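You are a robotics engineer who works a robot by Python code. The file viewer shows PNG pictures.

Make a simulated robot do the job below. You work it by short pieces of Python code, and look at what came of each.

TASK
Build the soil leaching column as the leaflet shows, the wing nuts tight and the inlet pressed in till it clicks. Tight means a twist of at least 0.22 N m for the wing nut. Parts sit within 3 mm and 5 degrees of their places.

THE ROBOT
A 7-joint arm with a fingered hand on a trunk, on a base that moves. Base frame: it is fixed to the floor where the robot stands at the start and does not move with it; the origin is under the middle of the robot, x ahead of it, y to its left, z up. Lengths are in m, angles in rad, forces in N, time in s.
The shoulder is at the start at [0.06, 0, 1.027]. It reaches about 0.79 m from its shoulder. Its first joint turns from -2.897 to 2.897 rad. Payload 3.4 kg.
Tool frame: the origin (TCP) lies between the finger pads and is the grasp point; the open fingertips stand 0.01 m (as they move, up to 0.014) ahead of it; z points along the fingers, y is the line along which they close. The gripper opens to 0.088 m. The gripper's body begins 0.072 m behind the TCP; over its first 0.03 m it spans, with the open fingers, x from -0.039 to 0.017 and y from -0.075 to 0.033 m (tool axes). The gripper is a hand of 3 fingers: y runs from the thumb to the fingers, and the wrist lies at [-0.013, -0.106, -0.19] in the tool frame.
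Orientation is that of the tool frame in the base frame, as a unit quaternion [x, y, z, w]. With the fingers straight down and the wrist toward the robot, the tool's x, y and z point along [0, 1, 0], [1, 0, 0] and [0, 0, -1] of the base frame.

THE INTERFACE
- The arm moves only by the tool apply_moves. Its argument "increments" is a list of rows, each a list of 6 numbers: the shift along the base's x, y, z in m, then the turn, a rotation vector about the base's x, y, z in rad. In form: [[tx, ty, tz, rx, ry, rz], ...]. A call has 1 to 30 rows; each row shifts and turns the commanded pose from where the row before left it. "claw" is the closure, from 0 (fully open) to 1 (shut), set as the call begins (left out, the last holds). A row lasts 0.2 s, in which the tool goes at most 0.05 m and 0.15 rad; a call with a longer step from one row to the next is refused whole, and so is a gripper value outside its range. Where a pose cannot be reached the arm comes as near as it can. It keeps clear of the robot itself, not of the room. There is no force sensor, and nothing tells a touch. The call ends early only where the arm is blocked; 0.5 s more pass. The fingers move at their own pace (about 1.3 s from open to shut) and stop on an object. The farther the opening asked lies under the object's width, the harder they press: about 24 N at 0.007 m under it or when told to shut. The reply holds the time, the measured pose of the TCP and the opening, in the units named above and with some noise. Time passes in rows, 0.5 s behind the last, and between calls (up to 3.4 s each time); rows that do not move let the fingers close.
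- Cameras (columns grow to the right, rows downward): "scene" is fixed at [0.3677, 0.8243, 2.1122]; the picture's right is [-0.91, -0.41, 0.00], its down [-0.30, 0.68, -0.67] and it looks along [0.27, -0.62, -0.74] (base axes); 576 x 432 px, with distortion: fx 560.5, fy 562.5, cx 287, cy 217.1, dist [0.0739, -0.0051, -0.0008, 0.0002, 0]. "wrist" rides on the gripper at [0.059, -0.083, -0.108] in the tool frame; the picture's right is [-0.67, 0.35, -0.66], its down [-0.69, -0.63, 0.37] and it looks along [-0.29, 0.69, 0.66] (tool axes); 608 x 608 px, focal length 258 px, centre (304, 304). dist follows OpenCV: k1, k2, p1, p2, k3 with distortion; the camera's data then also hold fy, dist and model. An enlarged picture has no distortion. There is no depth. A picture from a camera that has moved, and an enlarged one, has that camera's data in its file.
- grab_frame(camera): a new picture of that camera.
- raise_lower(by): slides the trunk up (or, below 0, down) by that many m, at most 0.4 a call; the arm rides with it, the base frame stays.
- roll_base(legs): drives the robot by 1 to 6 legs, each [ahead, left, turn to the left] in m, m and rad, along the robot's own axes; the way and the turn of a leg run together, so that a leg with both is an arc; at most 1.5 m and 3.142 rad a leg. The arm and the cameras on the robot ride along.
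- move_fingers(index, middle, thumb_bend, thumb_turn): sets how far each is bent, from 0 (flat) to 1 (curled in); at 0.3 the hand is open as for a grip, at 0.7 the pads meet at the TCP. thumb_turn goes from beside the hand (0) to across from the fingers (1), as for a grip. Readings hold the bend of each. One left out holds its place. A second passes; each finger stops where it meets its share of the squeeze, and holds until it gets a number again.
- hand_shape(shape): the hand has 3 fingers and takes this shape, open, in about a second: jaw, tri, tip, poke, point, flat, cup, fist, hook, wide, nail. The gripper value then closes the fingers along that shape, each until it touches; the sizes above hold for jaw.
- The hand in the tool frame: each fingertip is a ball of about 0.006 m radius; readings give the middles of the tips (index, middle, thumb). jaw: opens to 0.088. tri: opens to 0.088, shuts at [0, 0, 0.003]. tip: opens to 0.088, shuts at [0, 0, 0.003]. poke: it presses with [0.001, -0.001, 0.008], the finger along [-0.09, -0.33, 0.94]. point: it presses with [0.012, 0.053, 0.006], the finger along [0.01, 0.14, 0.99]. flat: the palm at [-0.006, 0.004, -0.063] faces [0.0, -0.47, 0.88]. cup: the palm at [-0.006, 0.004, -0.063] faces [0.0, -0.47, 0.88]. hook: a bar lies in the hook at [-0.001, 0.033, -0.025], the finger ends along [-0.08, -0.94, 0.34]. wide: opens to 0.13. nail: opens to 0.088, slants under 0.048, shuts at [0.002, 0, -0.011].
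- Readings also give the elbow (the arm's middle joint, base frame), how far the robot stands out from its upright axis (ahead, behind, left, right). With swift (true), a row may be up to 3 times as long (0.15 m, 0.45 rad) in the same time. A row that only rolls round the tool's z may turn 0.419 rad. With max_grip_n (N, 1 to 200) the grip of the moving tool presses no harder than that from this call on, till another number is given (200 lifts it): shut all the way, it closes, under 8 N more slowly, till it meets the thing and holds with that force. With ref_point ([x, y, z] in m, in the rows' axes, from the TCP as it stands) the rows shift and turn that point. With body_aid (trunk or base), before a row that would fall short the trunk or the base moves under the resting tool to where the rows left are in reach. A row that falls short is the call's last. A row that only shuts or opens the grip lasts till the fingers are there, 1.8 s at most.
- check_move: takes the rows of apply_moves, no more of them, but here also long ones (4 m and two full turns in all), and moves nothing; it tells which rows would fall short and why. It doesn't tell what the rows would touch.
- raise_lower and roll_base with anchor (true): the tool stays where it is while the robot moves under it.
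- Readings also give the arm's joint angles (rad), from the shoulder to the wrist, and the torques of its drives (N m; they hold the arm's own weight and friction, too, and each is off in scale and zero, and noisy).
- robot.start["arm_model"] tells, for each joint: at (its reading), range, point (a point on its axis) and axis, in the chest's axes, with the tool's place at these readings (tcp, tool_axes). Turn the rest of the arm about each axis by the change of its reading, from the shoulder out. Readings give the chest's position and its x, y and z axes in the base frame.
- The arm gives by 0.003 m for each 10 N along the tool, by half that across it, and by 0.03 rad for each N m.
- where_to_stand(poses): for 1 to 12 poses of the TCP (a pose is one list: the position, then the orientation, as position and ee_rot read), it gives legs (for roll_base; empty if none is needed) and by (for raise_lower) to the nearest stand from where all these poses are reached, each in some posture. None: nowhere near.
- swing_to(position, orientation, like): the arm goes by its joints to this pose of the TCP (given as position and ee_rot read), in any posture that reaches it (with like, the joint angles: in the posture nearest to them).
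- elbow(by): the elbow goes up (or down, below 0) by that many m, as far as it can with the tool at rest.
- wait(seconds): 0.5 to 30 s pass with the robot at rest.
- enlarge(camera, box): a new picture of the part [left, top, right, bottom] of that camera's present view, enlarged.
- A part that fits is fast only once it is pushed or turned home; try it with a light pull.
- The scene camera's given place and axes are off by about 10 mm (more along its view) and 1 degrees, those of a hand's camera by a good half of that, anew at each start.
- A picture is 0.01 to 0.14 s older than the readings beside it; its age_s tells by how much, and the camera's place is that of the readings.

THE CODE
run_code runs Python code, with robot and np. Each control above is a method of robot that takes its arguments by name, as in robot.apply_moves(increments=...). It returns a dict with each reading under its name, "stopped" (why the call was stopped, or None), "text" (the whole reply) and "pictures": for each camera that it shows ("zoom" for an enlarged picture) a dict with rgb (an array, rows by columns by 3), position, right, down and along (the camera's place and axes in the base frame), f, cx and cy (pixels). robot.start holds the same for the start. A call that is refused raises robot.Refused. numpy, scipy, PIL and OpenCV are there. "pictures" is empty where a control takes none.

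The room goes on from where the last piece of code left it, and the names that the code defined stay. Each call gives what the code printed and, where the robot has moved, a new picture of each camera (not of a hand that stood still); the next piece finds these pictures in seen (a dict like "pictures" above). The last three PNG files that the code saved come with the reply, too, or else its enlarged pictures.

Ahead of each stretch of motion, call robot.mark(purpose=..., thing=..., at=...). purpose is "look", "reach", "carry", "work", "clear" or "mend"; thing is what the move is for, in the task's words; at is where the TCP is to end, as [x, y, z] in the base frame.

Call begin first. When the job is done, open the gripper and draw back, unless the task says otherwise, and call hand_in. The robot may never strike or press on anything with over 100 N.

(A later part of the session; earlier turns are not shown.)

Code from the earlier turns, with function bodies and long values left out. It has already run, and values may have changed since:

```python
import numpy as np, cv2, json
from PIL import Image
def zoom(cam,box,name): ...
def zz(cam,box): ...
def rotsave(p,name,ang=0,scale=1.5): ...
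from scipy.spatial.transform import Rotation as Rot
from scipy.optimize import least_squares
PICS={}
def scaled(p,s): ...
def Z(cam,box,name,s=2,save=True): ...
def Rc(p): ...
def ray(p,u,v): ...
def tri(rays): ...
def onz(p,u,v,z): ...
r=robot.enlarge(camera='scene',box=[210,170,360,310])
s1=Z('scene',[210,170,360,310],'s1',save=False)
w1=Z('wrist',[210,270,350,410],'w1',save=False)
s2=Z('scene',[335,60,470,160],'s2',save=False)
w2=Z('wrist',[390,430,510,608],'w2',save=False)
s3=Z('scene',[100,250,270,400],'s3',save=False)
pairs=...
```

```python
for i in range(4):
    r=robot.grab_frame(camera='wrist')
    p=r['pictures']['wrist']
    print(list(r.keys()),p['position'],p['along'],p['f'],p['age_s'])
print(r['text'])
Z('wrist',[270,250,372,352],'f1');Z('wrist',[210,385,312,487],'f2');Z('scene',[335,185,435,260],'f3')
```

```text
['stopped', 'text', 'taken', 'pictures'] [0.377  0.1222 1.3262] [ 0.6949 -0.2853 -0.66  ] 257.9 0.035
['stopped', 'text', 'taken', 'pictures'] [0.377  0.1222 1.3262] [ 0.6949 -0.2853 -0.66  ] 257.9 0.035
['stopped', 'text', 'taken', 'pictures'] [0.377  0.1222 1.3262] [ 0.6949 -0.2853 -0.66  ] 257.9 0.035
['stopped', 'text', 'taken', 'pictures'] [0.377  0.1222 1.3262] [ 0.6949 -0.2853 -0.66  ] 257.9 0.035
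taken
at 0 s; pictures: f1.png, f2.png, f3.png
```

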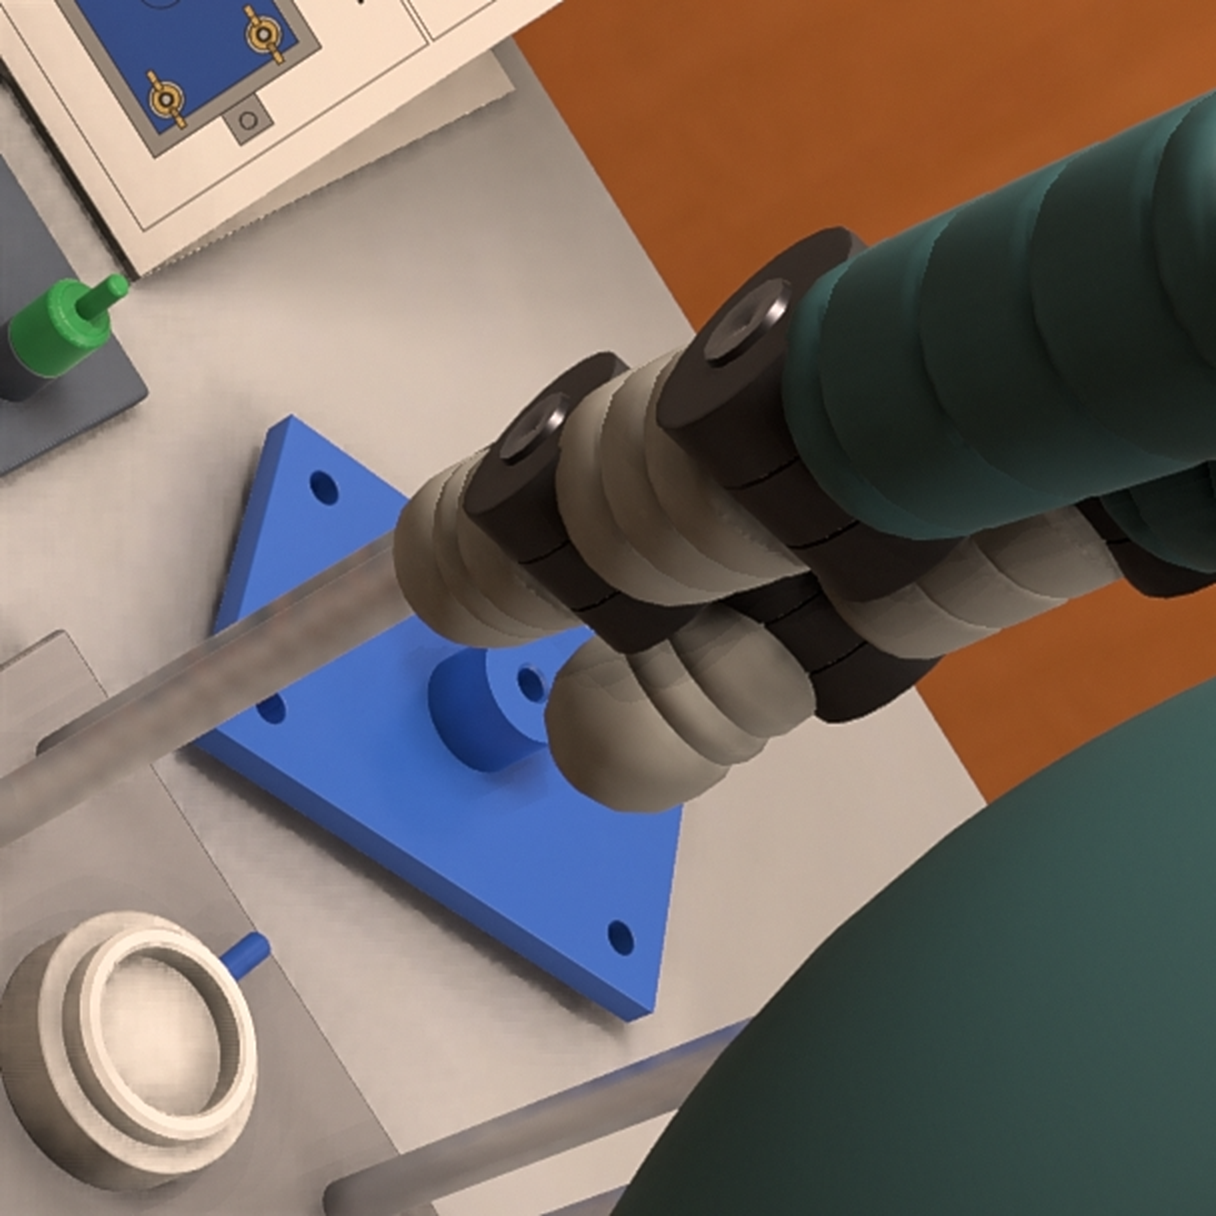

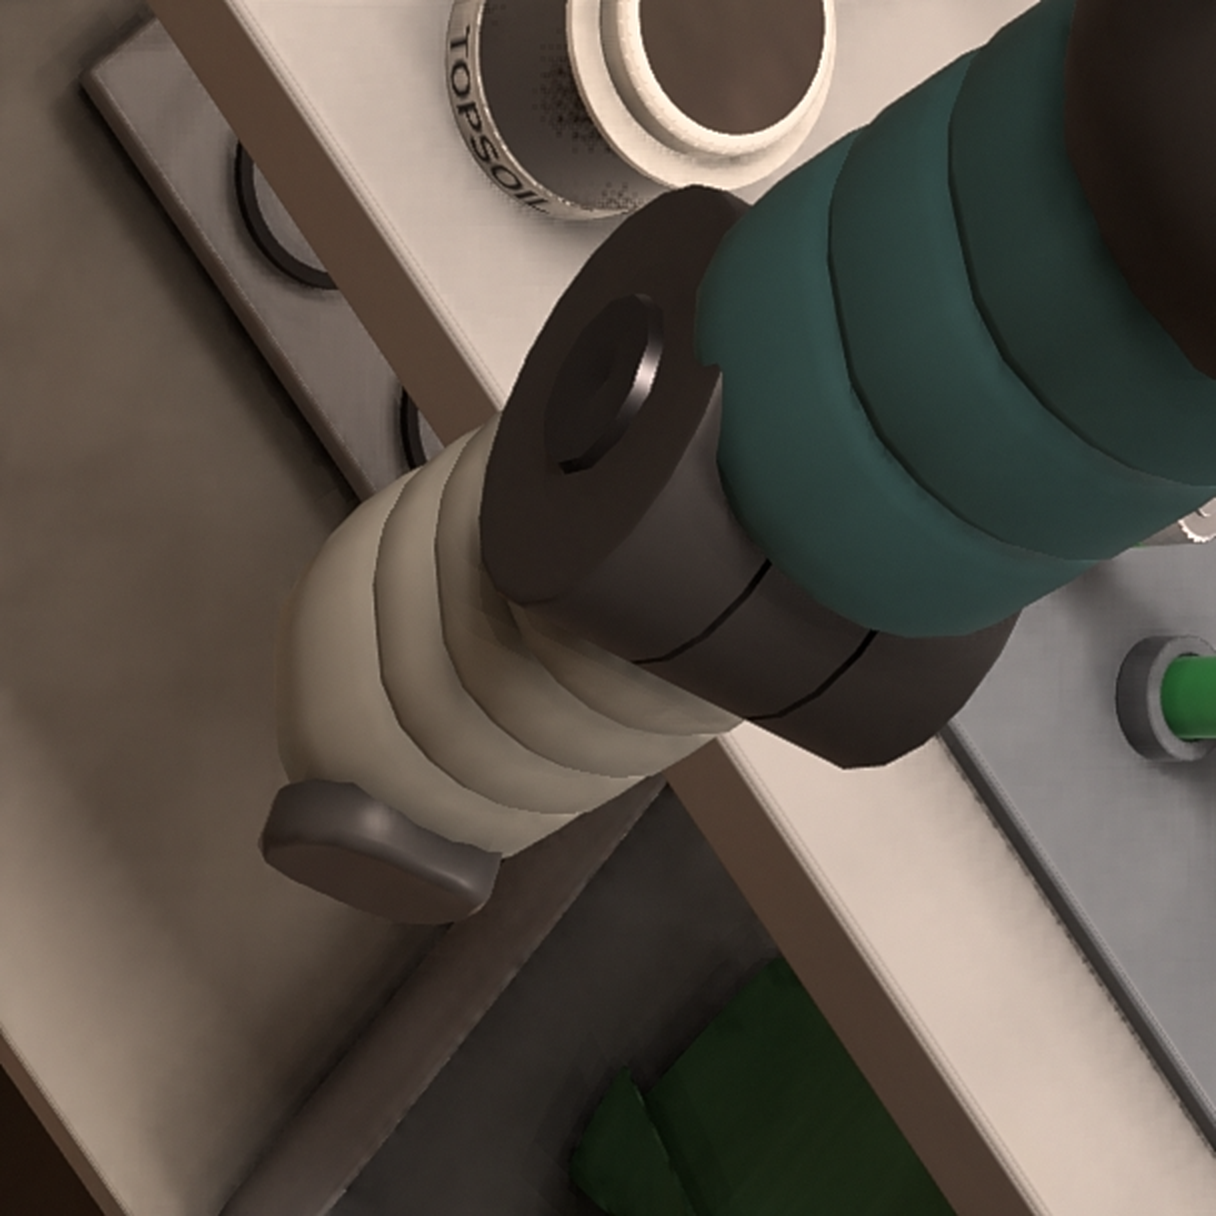

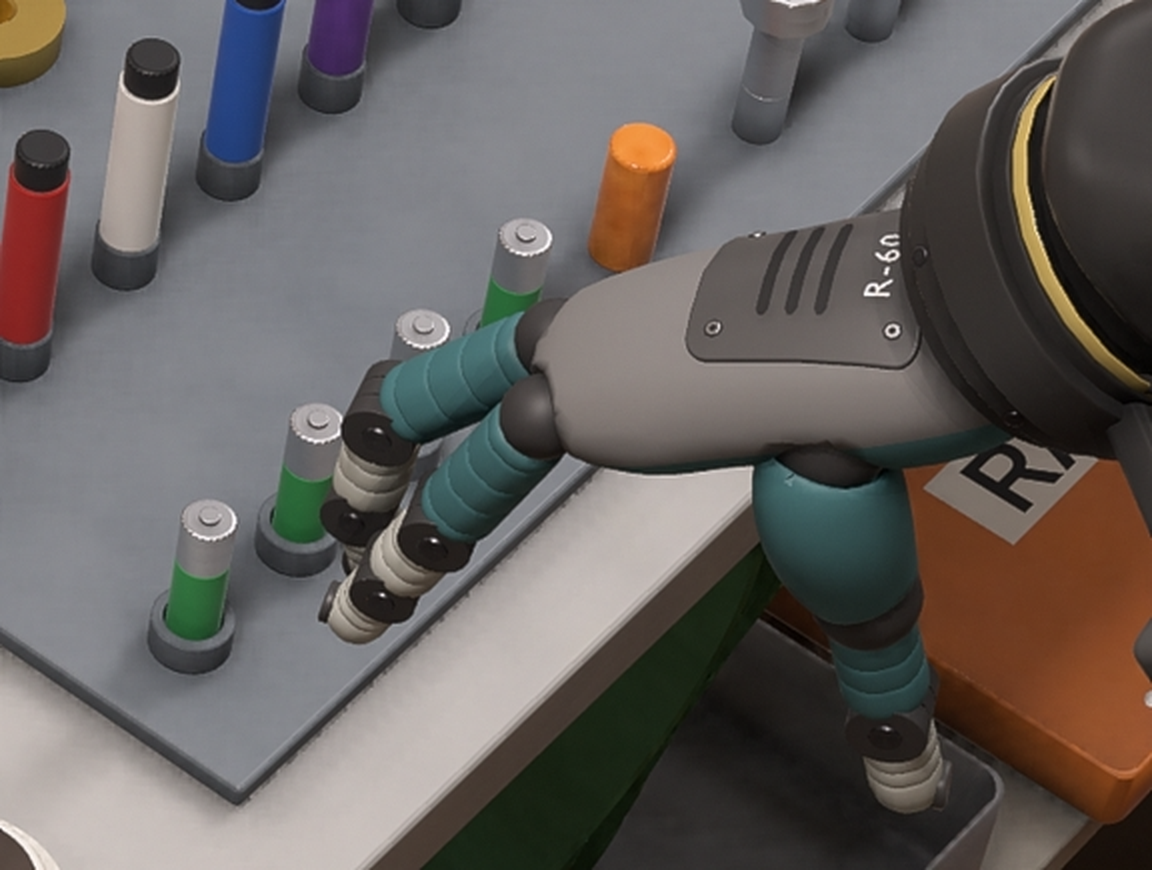

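```python
def proj(p,X):
    X=np.atleast_2d(X)
    c=(X-np.array(p['position']))@Rc(p)
    x=c[:,0]/c[:,2];y=c[:,1]/c[:,2]
    if 'dist' in p:
        k1,k2,p1,p2,k3=p['dist']; r2=x*x+y*y; s=1+k1*r2+k2*r2**2+k3*r2**3
        x,y=x*s+2*p1*x*y+p2*(r2+2*x*x), y*s+p1*(r2+2*y*y)+2*p2*x*y
    return np.c_[x*p['f']+p['cx'],y*p.get('fy',p['f'])+p['cy']]
S0=robot.start
def pose(r): return np.array(r['position'],float),Rot.from_quat(r['ee_rot']).as_matrix()
P,R=pose(S0)
pw=S0['pictures']['wrist']
print('cam in tool',R.T@(pw['position']-P),R.T@Rc(pw))
tips=np.array(S0['fingertips'])@R.T+P
ims=[]
for n in ['f1','f2','f3']:
    p=PICS[n]; im=p['rgb'].copy()
    for t in tips:
        uv=proj(p,t)[0]; rad=0.006*p['f']/((t-p['position'])@p['along'])
        print(n,uv,rad)
        cv2.circle(im,tuple(int(a) for a in uv),int(rad),(255,255,0),2)
    Image.fromarray(im).save('o'+n+'.png')
```

```text
cam in tool [ 0.0583 -0.0841 -0.108 ] [[-0.6709 -0.6848 -0.2844]
 [ 0.3469 -0.6289  0.6959]
 [-0.6554  0.3682  0.6595]]
f1 [580.6965 526.8263] 102.39063434916862
f1 [720.5686 678.4443] 99.60957375633512
f1 [-154.6694 2260.886 ] 164.05470792800972
f2 [ 1295.8965 -1082.5737] 102.39063434916862
f2 [1435.7686 -930.9557] 99.60957375633512
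f2 [560.5306 651.486 ] 164.05470792800972
f3 [424.3498 645.1749] 33.47487866318918
f3 [442.2195 594.6752] 33.21455398916107
f3 [974.4325 798.6828] 34.18020718995012
at 0 s; pictures: of1.png, of2.png, of3.png
```

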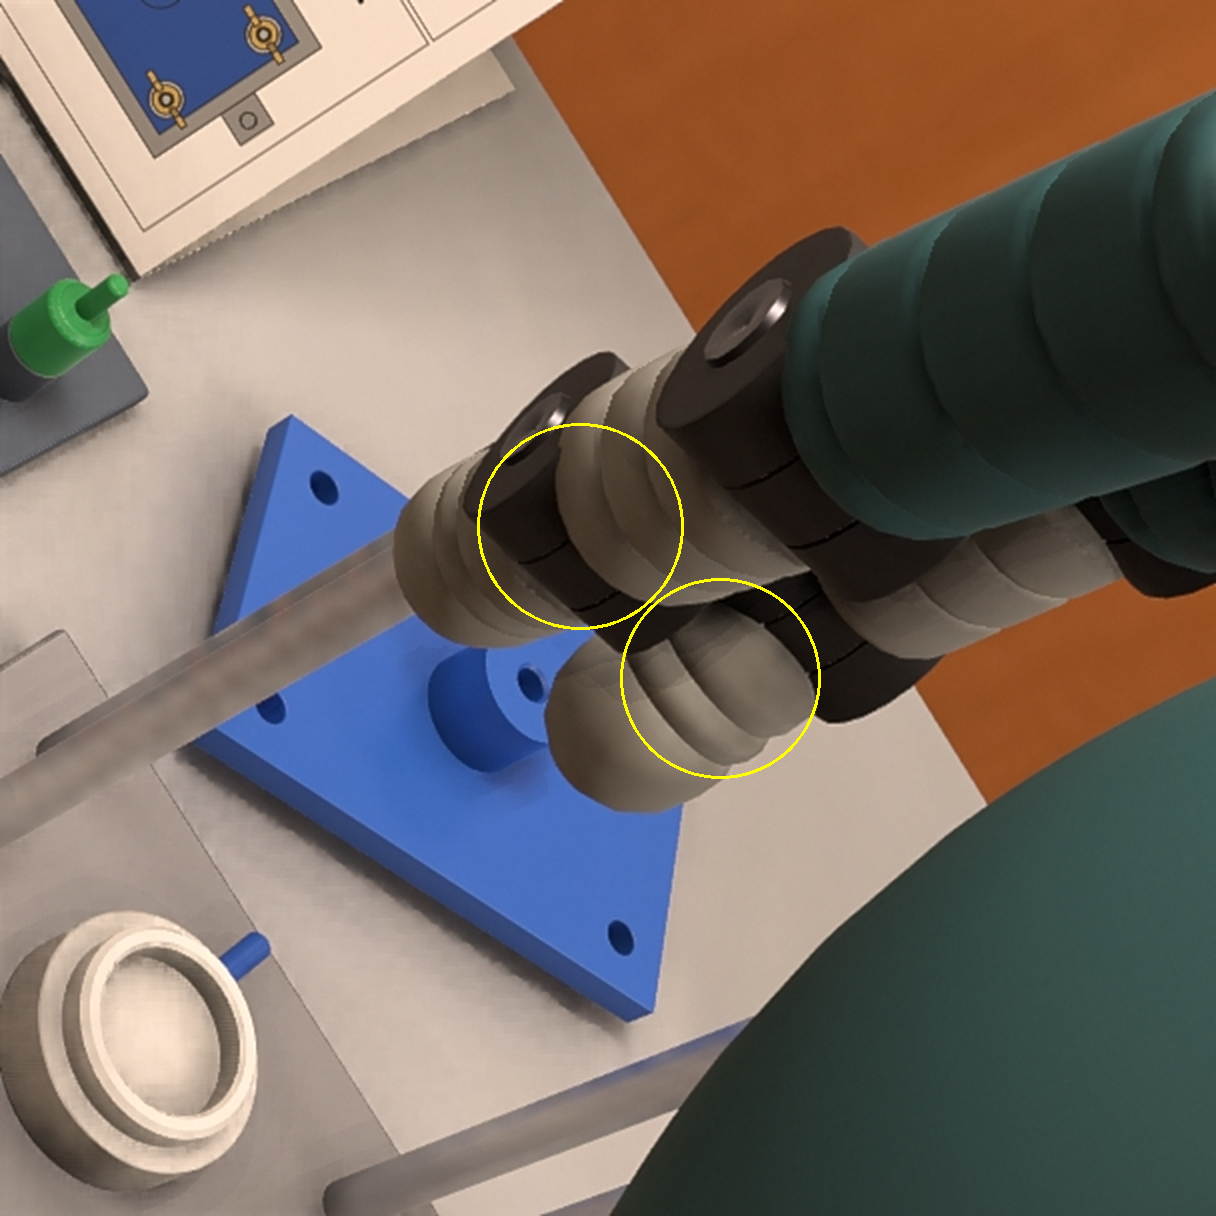

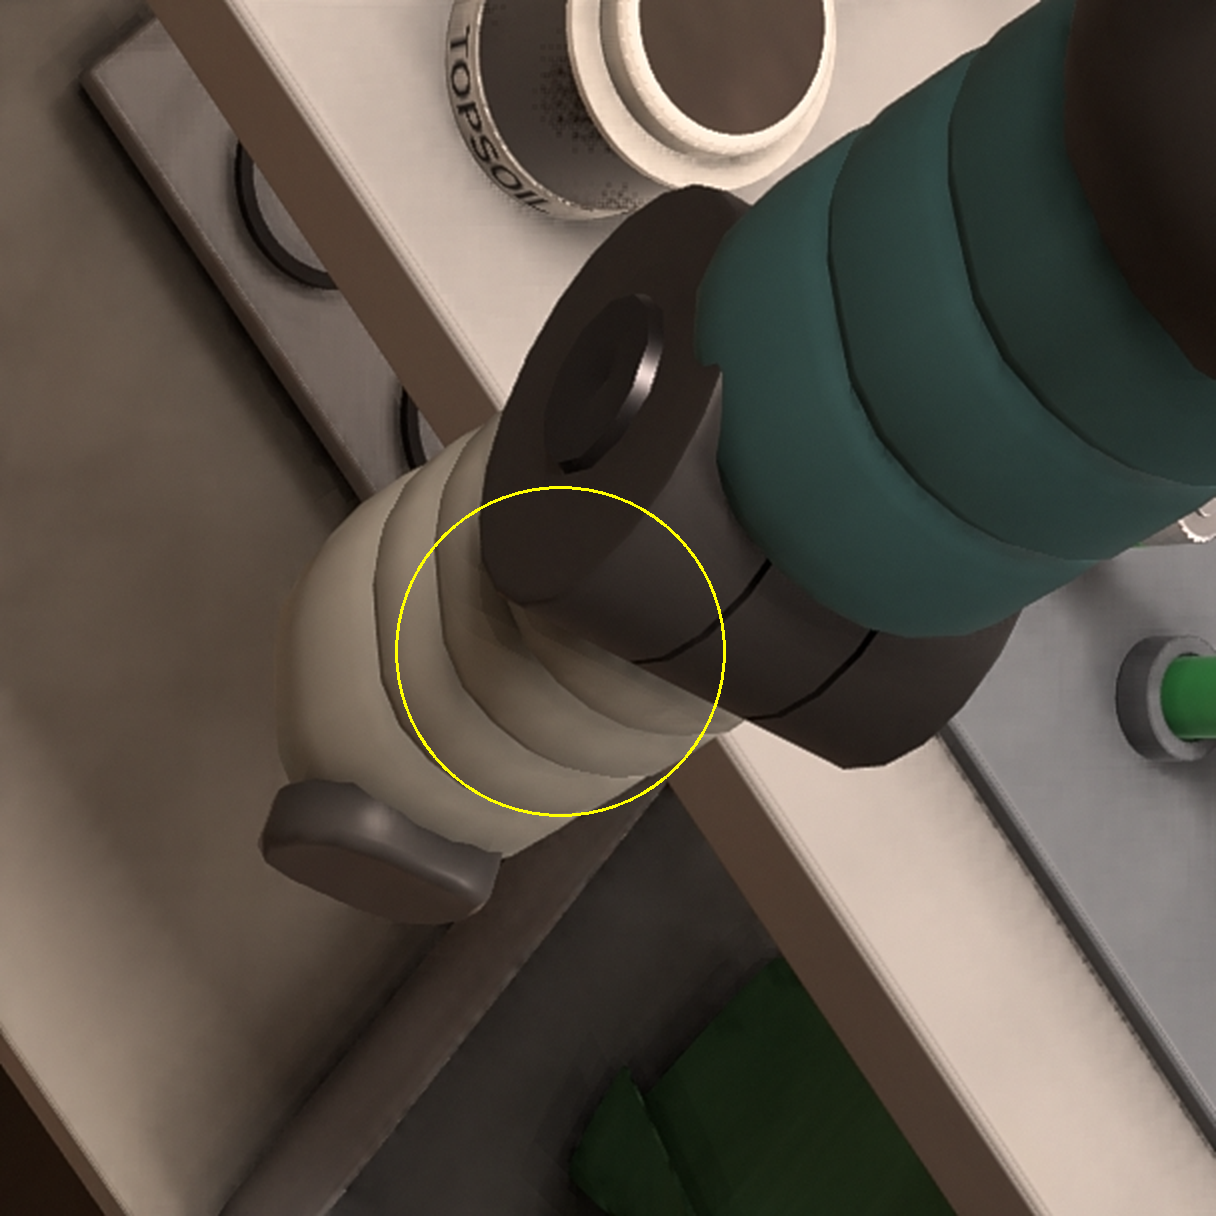

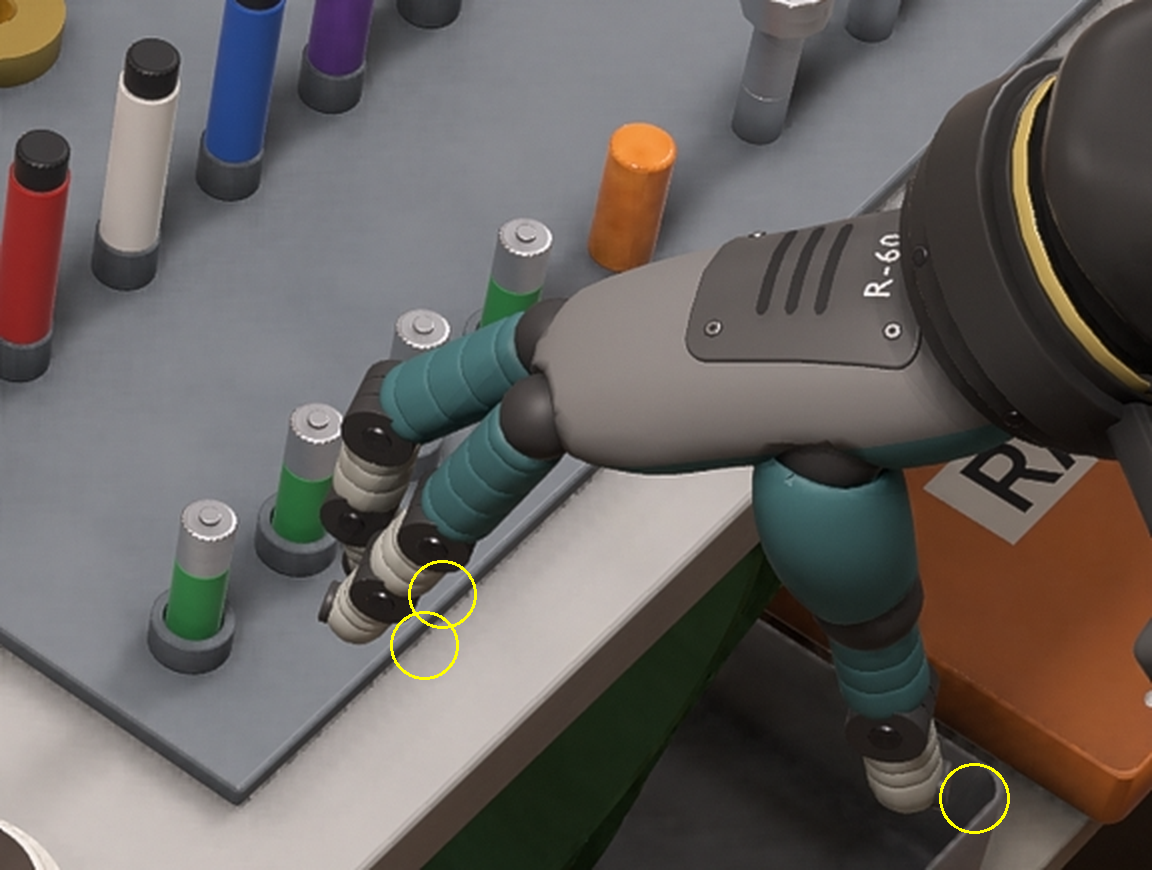

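```python
import time, os
print(os.cpu_count())
t0=time.time()
def mosaic(cam,n=3,box=None):
    # high-res mosaic of the present view, resampled in one pinhole picture
    W,H=(608,608) if cam=='wrist' else (576,432)
    if box is None: box=[0,0,W,H]
    xs=np.linspace(box[0],box[2],n+1); ys=np.linspace(box[1],box[3],n+1)
    tiles=[]
    for i in range(n):
        for j in range(n):
            b=[max(0,int(xs[i])-2),max(0,int(ys[j])-2),min(W,int(np.ceil(xs[i+1]))+2),min(H,int(np.ceil(ys[j+1]))+2)]
            tiles.append(robot.enlarge(camera=cam,box=b)['pictures']['zoom'])
    f=float(np.median([t['f'] for t in tiles]))
    x0=min(-t['cx']/t['f'] for t in tiles); y0=min(-t['cy']/t['f'] for t in tiles)
    x1=max((t['rgb'].shape[1]-t['cx'])/t['f'] for t in tiles); y1=max((t['rgb'].shape[0]-t['cy'])/t['f'] for t in tiles)
    cx,cy=-x0*f,-y0*f; Wm,Hm=int((x1-x0)*f),int((y1-y0)*f)
    acc=np.zeros((Hm,Wm,3),np.float32); ws=np.zeros((Hm,Wm),np.float32)
    for t in tiles:
        s=f/t['f']
        A=np.array([[s,0,cx-s*t['cx']+0.5*s-0.5],[0,s,cy-s*t['cy']+0.5*s-0.5]])
        h,w=t['rgb'].shape[:2]
        wt=np.minimum(np.minimum(np.arange(w),np.arange(w)[::-1])[None,:],np.minimum(np.arange(h),np.arange(h)[::-1])[:,None]).astype(np.float32)+0.01
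        wt=cv2.warpAffine(wt,A,(Wm,Hm))
        acc+=cv2.warpAffine(t['rgb'],A,(Wm,Hm),flags=cv2.INTER_CUBIC,borderMode=cv2.BORDER_REPLICATE).astype(np.float32)*wt[...,None]; ws+=wt
    q={k:tiles[0][k] for k in ['position','right','down','along']}
    q.update(rgb=np.clip(acc/np.maximum(ws,1e-6)[...,None],0,255).astype(np.uint8),f=f,cx=cx,cy=cy,cam=cam)
    return q
MW0=mosaic('wrist',4); print(time.time()-t0, MW0['rgb'].shape,MW0['f'],MW0['cx'])
MS0=mosaic('scene',4); print(time.time()-t0, MS0['rgb'].shape,MS0['f'],MS0['cx'])
Image.fromarray(MW0['rgb']).save('MW0.png');Image.fromarray(MS0['rgb']).save('MS0.png')
```

```text
2
36.682400941848755 (2369, 2369, 3) 1005.2 1184.8762914947947
65.17315196990967 (1682, 2236, 3) 2199.3 1115.4971177887896
at 0 s; pictures: none, as the robot has not moved
```

View /workdir/runs/start0/MS0.png

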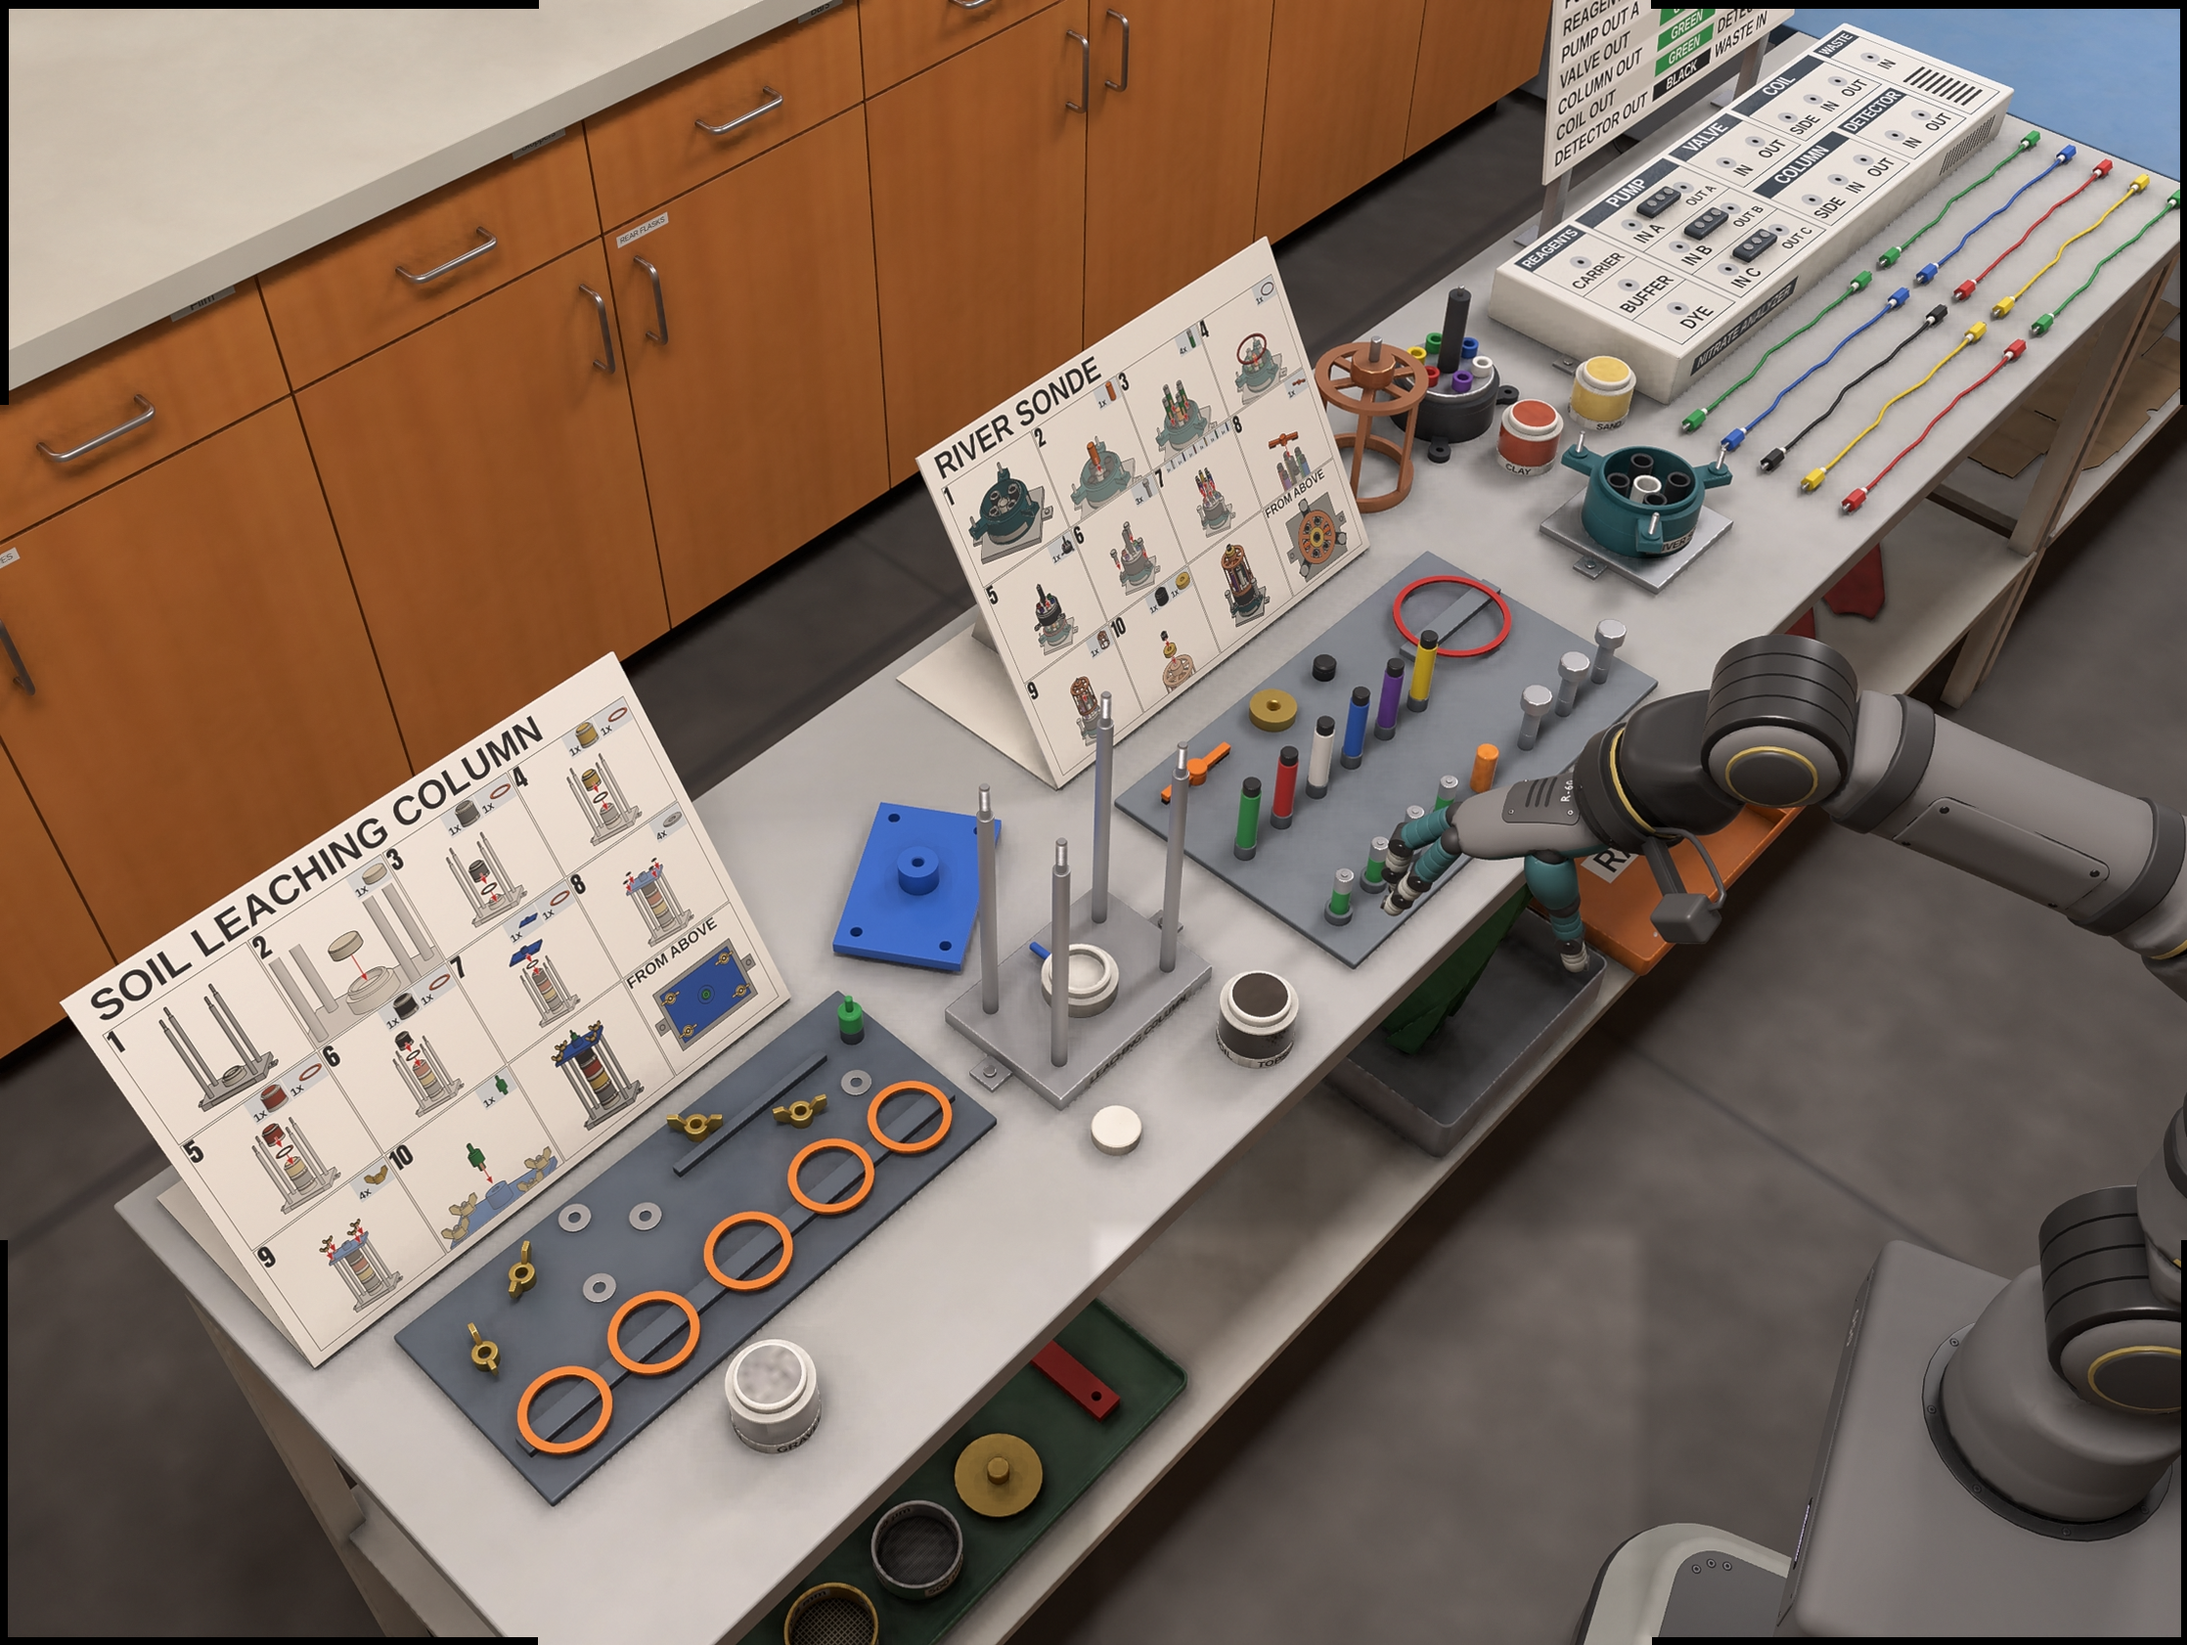

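View /workdir/runs/start0/MW0.png

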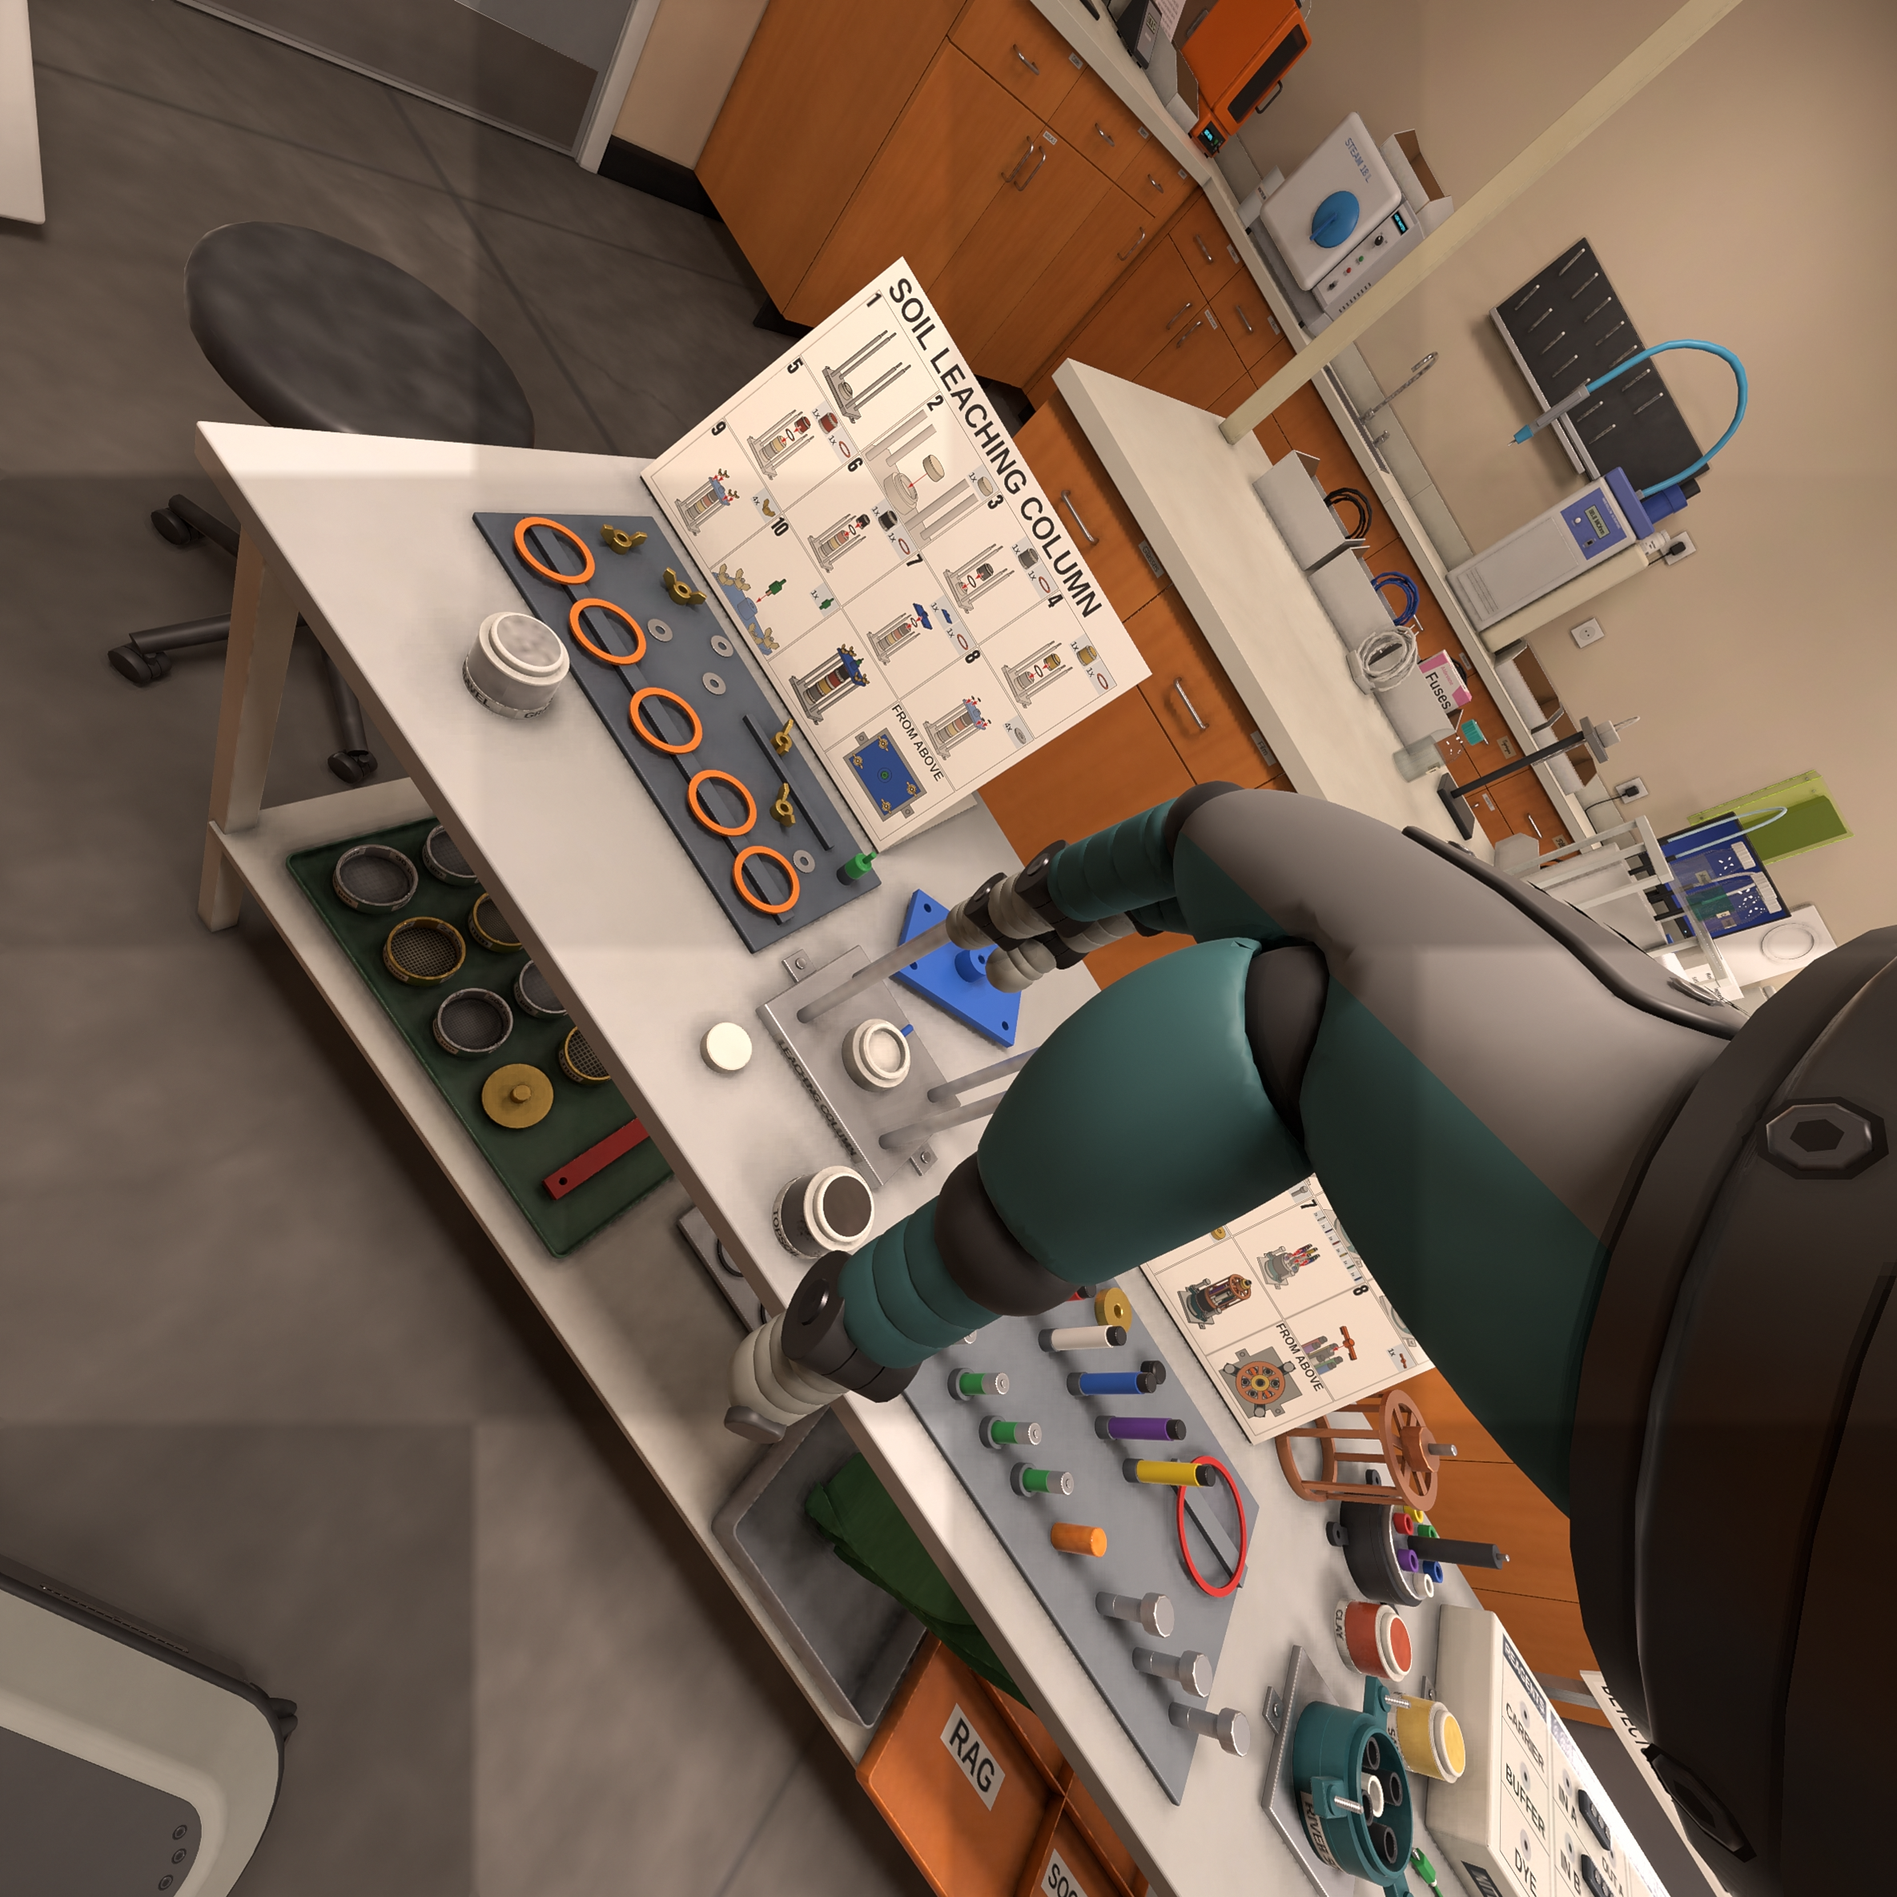

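```python
def nrm(p,u,v,s=1.): return np.array([(u*s-p['cx'])/p['f'],(v*s-p['cy'])/p['f']])
ks=2236/2212; kw=2369/1932
obs={}
for k,(a,b) in pairs.items(): obs[k]=(nrm(s1,*a),nrm(w1,*b))
for k,(a,b) in {'clay':((583,419),(599,660)),'sand':((749,320),(715,879)),'post':((421,136),(833,472)),'cage':((230,252),(716,237))}.items(): obs[k]=(nrm(s2,*a),nrm(w2,*b))
for k,(a,b) in {'L_TL':((62,1015),(919,262)),'L_TR':((620,660),(1172,686)),'L_BL':((319,1380),(654,483)),'L_BR':((799,1011),(896,864)),'L2_BR':((1385,553),(1278,1468)),'m2n':((1676,690),(1200,1832)),'m2f':((1444,558),(1283,1535))}.items(): obs[k]=(nrm(MS0,*a,ks),nrm(MW0,*b,kw))
w3=PICS['w3']
for k,(a,b) in {'mNL':((346,841),(99,116)),'mFL':((106,590),(561,127)),'gravel':((678,643),(239,444)),'r1':((892,251),(856,1067)),'r2':((772,342),(741,869)),'r3':((646,456),(595,654)),'r4':((501,580),(444,423)),'r5':((366,699),(305,213)),
 'wa1':((810,199),(953,1021)),'wa2':((488,404),(719,559)),'wa3':((380,407),(740,461)),'wa4':((418,513),(580,421)),'n1':((726,243),(902,880)),'n2':((565,263),(900,705)),'n3':((300,491),(638,313)),'n4':((243,612),(481,180))}.items(): obs[k]=(nrm(s3,*a),nrm(w3,*b))
keys=list(obs)
def corr(p,c):
    R=Rc(p); return np.array(p['position'])+R@c[:3], R@Rot.from_rotvec(c[3:]).as_matrix()
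def pn(o,R,X):
    c=(np.atleast_2d(X)-o)@R; return c[:,:2]/c[:,2:]
tipw=[nrm(PICS['f1'],495,548),nrm(PICS['f1'],644,714),nrm(PICS['f2'],450,695)]
tipS={0:nrm(PICS['f3'],356,612),2:nrm(PICS['f3'],904,778)}
def res(x):
    cs,cw=x[:6],x[6:12]; X=x[12:].reshape(-1,3)
    os_,Rs=corr(MS0,cs); ow,Rw=corr(MW0,cw)
    r=[cs/np.array([.01,.01,.015,.017,.017,.017]),cw/np.array([.006]*3+[.01]*3)]
    r.append(((pn(os_,Rs,X)-np.array([obs[k][0] for k in keys]))/0.0004).ravel())
    r.append(((pn(ow,Rw,X)-np.array([obs[k][1] for k in keys]))/0.0008).ravel())
    r.append(((pn(ow,Rw,tips)-np.array(tipw))/0.005).ravel())
    for i,v in tipS.items(): r.append((pn(os_,Rs,tips[i])[0]-v)/0.001)
    for grp in (['wa1','wa2','wa3','wa4'],['r1','r2','r3','r4','r5'],['clay','sand','topsoil','gravel'],['L_BL','L_BR','L2_BR'],['mNL','mFL','m2n','m2f']):
        z=np.array([X[keys.index(k),2] for k in grp]); r.append((z-z.mean())/0.0005)
    return np.concatenate(r)
X0=np.array([tri([(np.array(MS0['position']),(lambda d:d/np.linalg.norm(d))(Rc(MS0)@np.r_[obs[k][0],1])),(np.array(MW0['position']),(lambda d:d/np.linalg.norm(d))(Rc(MW0)@np.r_[obs[k][1],1]))])[0] for k in keys])
sol=least_squares(res,np.r_[np.zeros(12),X0.ravel()],loss='soft_l1')
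CS,CW=sol.x[:6],sol.x[6:12]; XP=dict(zip(keys,sol.x[12:].reshape(-1,3)))
print(CS,CW,np.sqrt(np.mean(sol.fun**2)))
d=XP['r5']-XP['r1']; print('ring line',np.degrees(np.arctan2(d[1],d[0]))-90)
d=XP['bFL']-XP['bFR']; print('base line',np.degrees(np.arctan2(d[1],d[0]))-90)
d=XP['L_BL']-XP['L2_BR']; print('leaflet line',np.degrees(np.arctan2(d[1],d[0]))-90)
d=XP['r5']-XP['r1'];TH=np.arctan2(d[1],d[0])-np.pi/2
RB=Rot.from_rotvec([0,0,TH]).as_matrix()
for k in keys: print(k,XP[k],RB.T@XP[k])
```

```text
[ 0.0114  0.003   0.0029 -0.0052  0.0003 -0.0141] [ 0.0035 -0.0015 -0.0007  0.0012  0.0096  0.0059] 0.6281917334125947
ring line -17.989805726843713
base line -17.954939007944972
leaflet line -18.210751739797686
bFL [0.7369 0.0069 0.8149] [0.6987 0.2342 0.8149]
bBL [ 0.8511 -0.0306  0.8132] [0.8189 0.2338 0.8132]
bFR [ 0.685  -0.1532  0.8149] [0.6988 0.0659 0.8149]
screwL [0.798  0.0008 0.8068] [0.7587 0.2472 0.8068]
stone [0.6928 0.0084 0.81  ] [0.6564 0.222  0.81  ]
topsoil [ 0.6334 -0.1163  0.8517] [0.6383 0.085  0.8517]
hole1 [ 0.9462 -0.0663  0.8173] [0.9204 0.2292 0.8173]
hole2 [ 0.8783 -0.0843  0.8158] [0.8614 0.1911 0.8158]
boss [ 0.9265 -0.1332  0.8389] [0.9224 0.1594 0.8389]
inlet [0.9043 0.016  0.8537] [0.8552 0.2946 0.8537]
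washer [0.8817 0.053  0.809 ] [0.8222 0.3227 0.809 ]
ring [0.8293 0.0676 0.816 ] [0.7679 0.3205 0.816 ]
cup [ 0.768  -0.0917  0.8366] [0.7587 0.1499 0.8366]
clay [ 0.6514 -0.8744  0.8517] [ 0.8896 -0.6304  0.8517]
sand [ 0.6061 -0.9724  0.8516] [ 0.8768 -0.7377  0.8516]
post [ 0.7477 -0.9085  0.9442] [ 0.9918 -0.6332  0.9442]
cage [ 0.7879 -0.7775  0.9576] [ 0.9896 -0.4962  0.9576]
L_TL [1.2393 0.356  1.0669] [1.0688 0.7213 1.0669]
L_TR [ 1.1075 -0.0443  1.0665] [1.0671 0.2999 1.0665]
L_BL [1.0978 0.4013 0.8066] [0.9202 0.7207 0.8066]
L_BR [0.9653 0.0056 0.8072] [0.9164 0.3035 0.8072]
L2_BR [ 0.7433 -0.6763  0.8071] [ 0.9159 -0.4137  0.8071]
m2n [ 0.4573 -0.6127  0.8062] [ 0.6242 -0.4415  0.8062]
m2f [ 0.6911 -0.6944  0.8062] [ 0.8718 -0.447   0.8062]
mNL [0.9025 0.4158 0.806 ] [0.73   0.6742 0.806 ]
mFL [1.0631 0.3627 0.8061] [0.8991 0.6733 0.8061]
gravel [0.8062 0.3003 0.852 ] [0.674  0.5346 0.852 ]
r1 [0.8292 0.0679 0.8172] [0.7677 0.3207 0.8172]
r2 [0.8559 0.1355 0.8172] [0.7722 0.3932 0.8172]
r3 [0.8778 0.212  0.8173] [0.7694 0.4728 0.8173]
r4 [0.9033 0.2919 0.8173] [0.769  0.5566 0.8173]
r5 [0.9252 0.3635 0.8174] [0.7677 0.6315 0.8174]
wa1 [0.8821 0.0527 0.8085] [0.8227 0.3226 0.8085]
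wa2 [0.9606 0.2145 0.8086] [0.8474 0.5007 0.8086]
wa3 [1.0045 0.2364 0.8087] [0.8824 0.5351 0.8087]
wa4 [0.9587 0.275  0.8086] [0.8269 0.5577 0.8086]
n1 [0.9019 0.0974 0.819 ] [0.8277 0.3712 0.819 ]
n2 [0.9647 0.1388 0.8182] [0.8747 0.4299 0.8182]
n3 [1.0075 0.2919 0.819 ] [0.8681 0.5888 0.819 ]
n4 [0.996  0.3515 0.8185] [0.8388 0.6419 0.8185]
at 0 s; pictures: none, as the robot has not moved
```

```python
def cpic(p,c):
    q=dict(p); o,R=corr(p,c); q.update(position=o,right=R[:,0],down=R[:,1],along=R[:,2]); return q
Sc=cpic(MS0,CS); Wc=cpic(MW0,CW)
for uv in [(1110,1300),(1560,880),(760,1630)]: print('edge',RB.T@onz(Sc,uv[0]*ks,uv[1]*ks,0.801))
for uv in [(1190,1440),(1500,1140)]: print('shelf?',RB.T@onz(Sc,uv[0]*ks,uv[1]*ks,0.25))
print('base front',onz(Wc,290*kw,1780*kw,0.25),onz(Wc,100*kw,1640*kw,0.25))
for uv in [(415,228),(541,315),(612,76),(737,158)]:
    for z in (1.03,1.05): print('rodtop',RB.T@onz(cpic(s1,CS),*uv,z))
AM=S0['arm_model']; Q0=np.array(AM['at']); JP=np.array(AM['point']); JA=np.array(AM['axis']); JA/=np.linalg.norm(JA,axis=1)[:,None]; JR=np.array(AM['range'])
TC0=np.array(AM['tcp']); TR0=np.array(AM['tool_axes']).T
def fk(q,full=False):
    R=np.eye(3);t=np.zeros(3);pts=[];axs=[]
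    for i in range(7):
        pts.append(R@JP[i]+t);axs.append(R@JA[i])
        Ri=Rot.from_rotvec(JA[i]*(q[i]-Q0[i])).as_matrix()
        t=t+R@(JP[i]-Ri@JP[i]);R=R@Ri
    if full: return R@TC0+t,R@TR0,np.array(pts),np.array(axs)
    return R@TC0+t,R@TR0
def ik(p,Rt,q,it=60,qn=None):
    q=np.array(q,float)
    for _ in range(it):
        c,R,pts,axs=fk(q,True)
        e=np.r_[p-c,0.3*Rot.from_matrix(Rt@R.T).as_rotvec()]
        J=np.r_[np.cross(axs,c-pts).T,0.3*axs.T]
        Jp=J.T@np.linalg.inv(J@J.T+1e-5*np.eye(6))
        dq=Jp@e
        if qn is not None: dq+=(np.eye(7)-Jp@J)@(0.2*(qn-q)*np.array([0.2,0.2,1,0.2,0.3,0.2,0.1]))
        m=np.abs(dq).max()
        if m>0.2: dq*=0.2/m
        q=np.clip(q+dq,JR[:,0],JR[:,1])
    c,R=fk(q)
    return q,np.linalg.norm(np.r_[p-c,0.3*Rot.from_matrix(Rt@R.T).as_rotvec()])
RD=np.array([[0,1,0],[1,0,0],[0,0,-1.]]).T
def Rz(a): return Rot.from_rotvec([0,0,a]).as_matrix()
def Rtool(yaw_deg=0): return Rz(TH+np.radians(yaw_deg))@RD
for zc in (1.027,0.87):
  print('chest',zc)
  for name,pt in {'stone':(0.656,0.222,0.81),'col':(0.759,0.15,0.84),'colhi':(0.759,0.15,1.08),'r5':(0.768,0.63,0.81),'gravel':(0.674,0.535,0.83)}.items():
    q,e=ik(np.array(pt)-[0.22,0.33,zc],RD,Q0,qn=Q0*[0,1,0,1,0,1,0]); print(name,q,round(e,4))
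```

```text
edge [0.5823 0.3233 0.801 ]
edge [ 0.5737 -0.1988  0.801 ]
edge [0.5859 0.6349 0.801 ]
shelf? [0.6395 0.1417 0.25  ]
shelf? [ 0.6231 -0.3232  0.25  ]
base front [ 0.2372 -0.1642  0.25  ] [0.2641 0.0286 0.25  ]
rodtop [0.812  0.1902 1.03  ]
rodtop [0.7985 0.2032 1.05  ]
rodtop [0.7398 0.1899 1.03  ]
rodtop [0.7276 0.2029 1.05  ]
rodtop [0.8126 0.0661 1.03  ]
rodtop [0.7991 0.0814 1.05  ]
rodtop [0.7397 0.0666 1.03  ]
rodtop [0.7276 0.0819 1.05  ]
chest 1.027
stone [ 0.1801  0.3619 -0.2465  2.3115  1.9793  0.3428 -2.2854] 0.0
col [ 0.6701  0.6072  0.2362  1.7555  0.6614  0.2734 -1.1085] 0.0
colhi [ 0.4604  0.2871 -0.0191  1.3848  0.3637  0.9117 -0.619 ] 0.0
r5 [-0.7833  0.8601 -0.1952  1.4201 -0.6289  0.4311  1.2116] 0.0
gravel [-0.6256  0.4169 -0.0377  2.0997 -1.3724  0.3365  1.861 ] 0.0
chest 0.87
stone [ 0.3144 -0.085  -0.1008  2.2035  0.5364  0.4787 -0.8291] 0.0
col [ 0.4789  0.3266  0.0039  1.5992  0.4532  0.6763 -0.7538] 0.0
colhi [ 0.4875  0.59    0.0413  0.4029  0.2452  1.5554 -0.3877] 0.0056
r5 [-0.678   0.5889 -0.0459  1.312  -0.5095  0.7697  0.9314] 0.0
gravel [-0.5193  0.0725  0.0746  1.9605 -0.6081  0.6408  0.9998] 0.0
at 0 s; pictures: none, as the robot has not moved
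```

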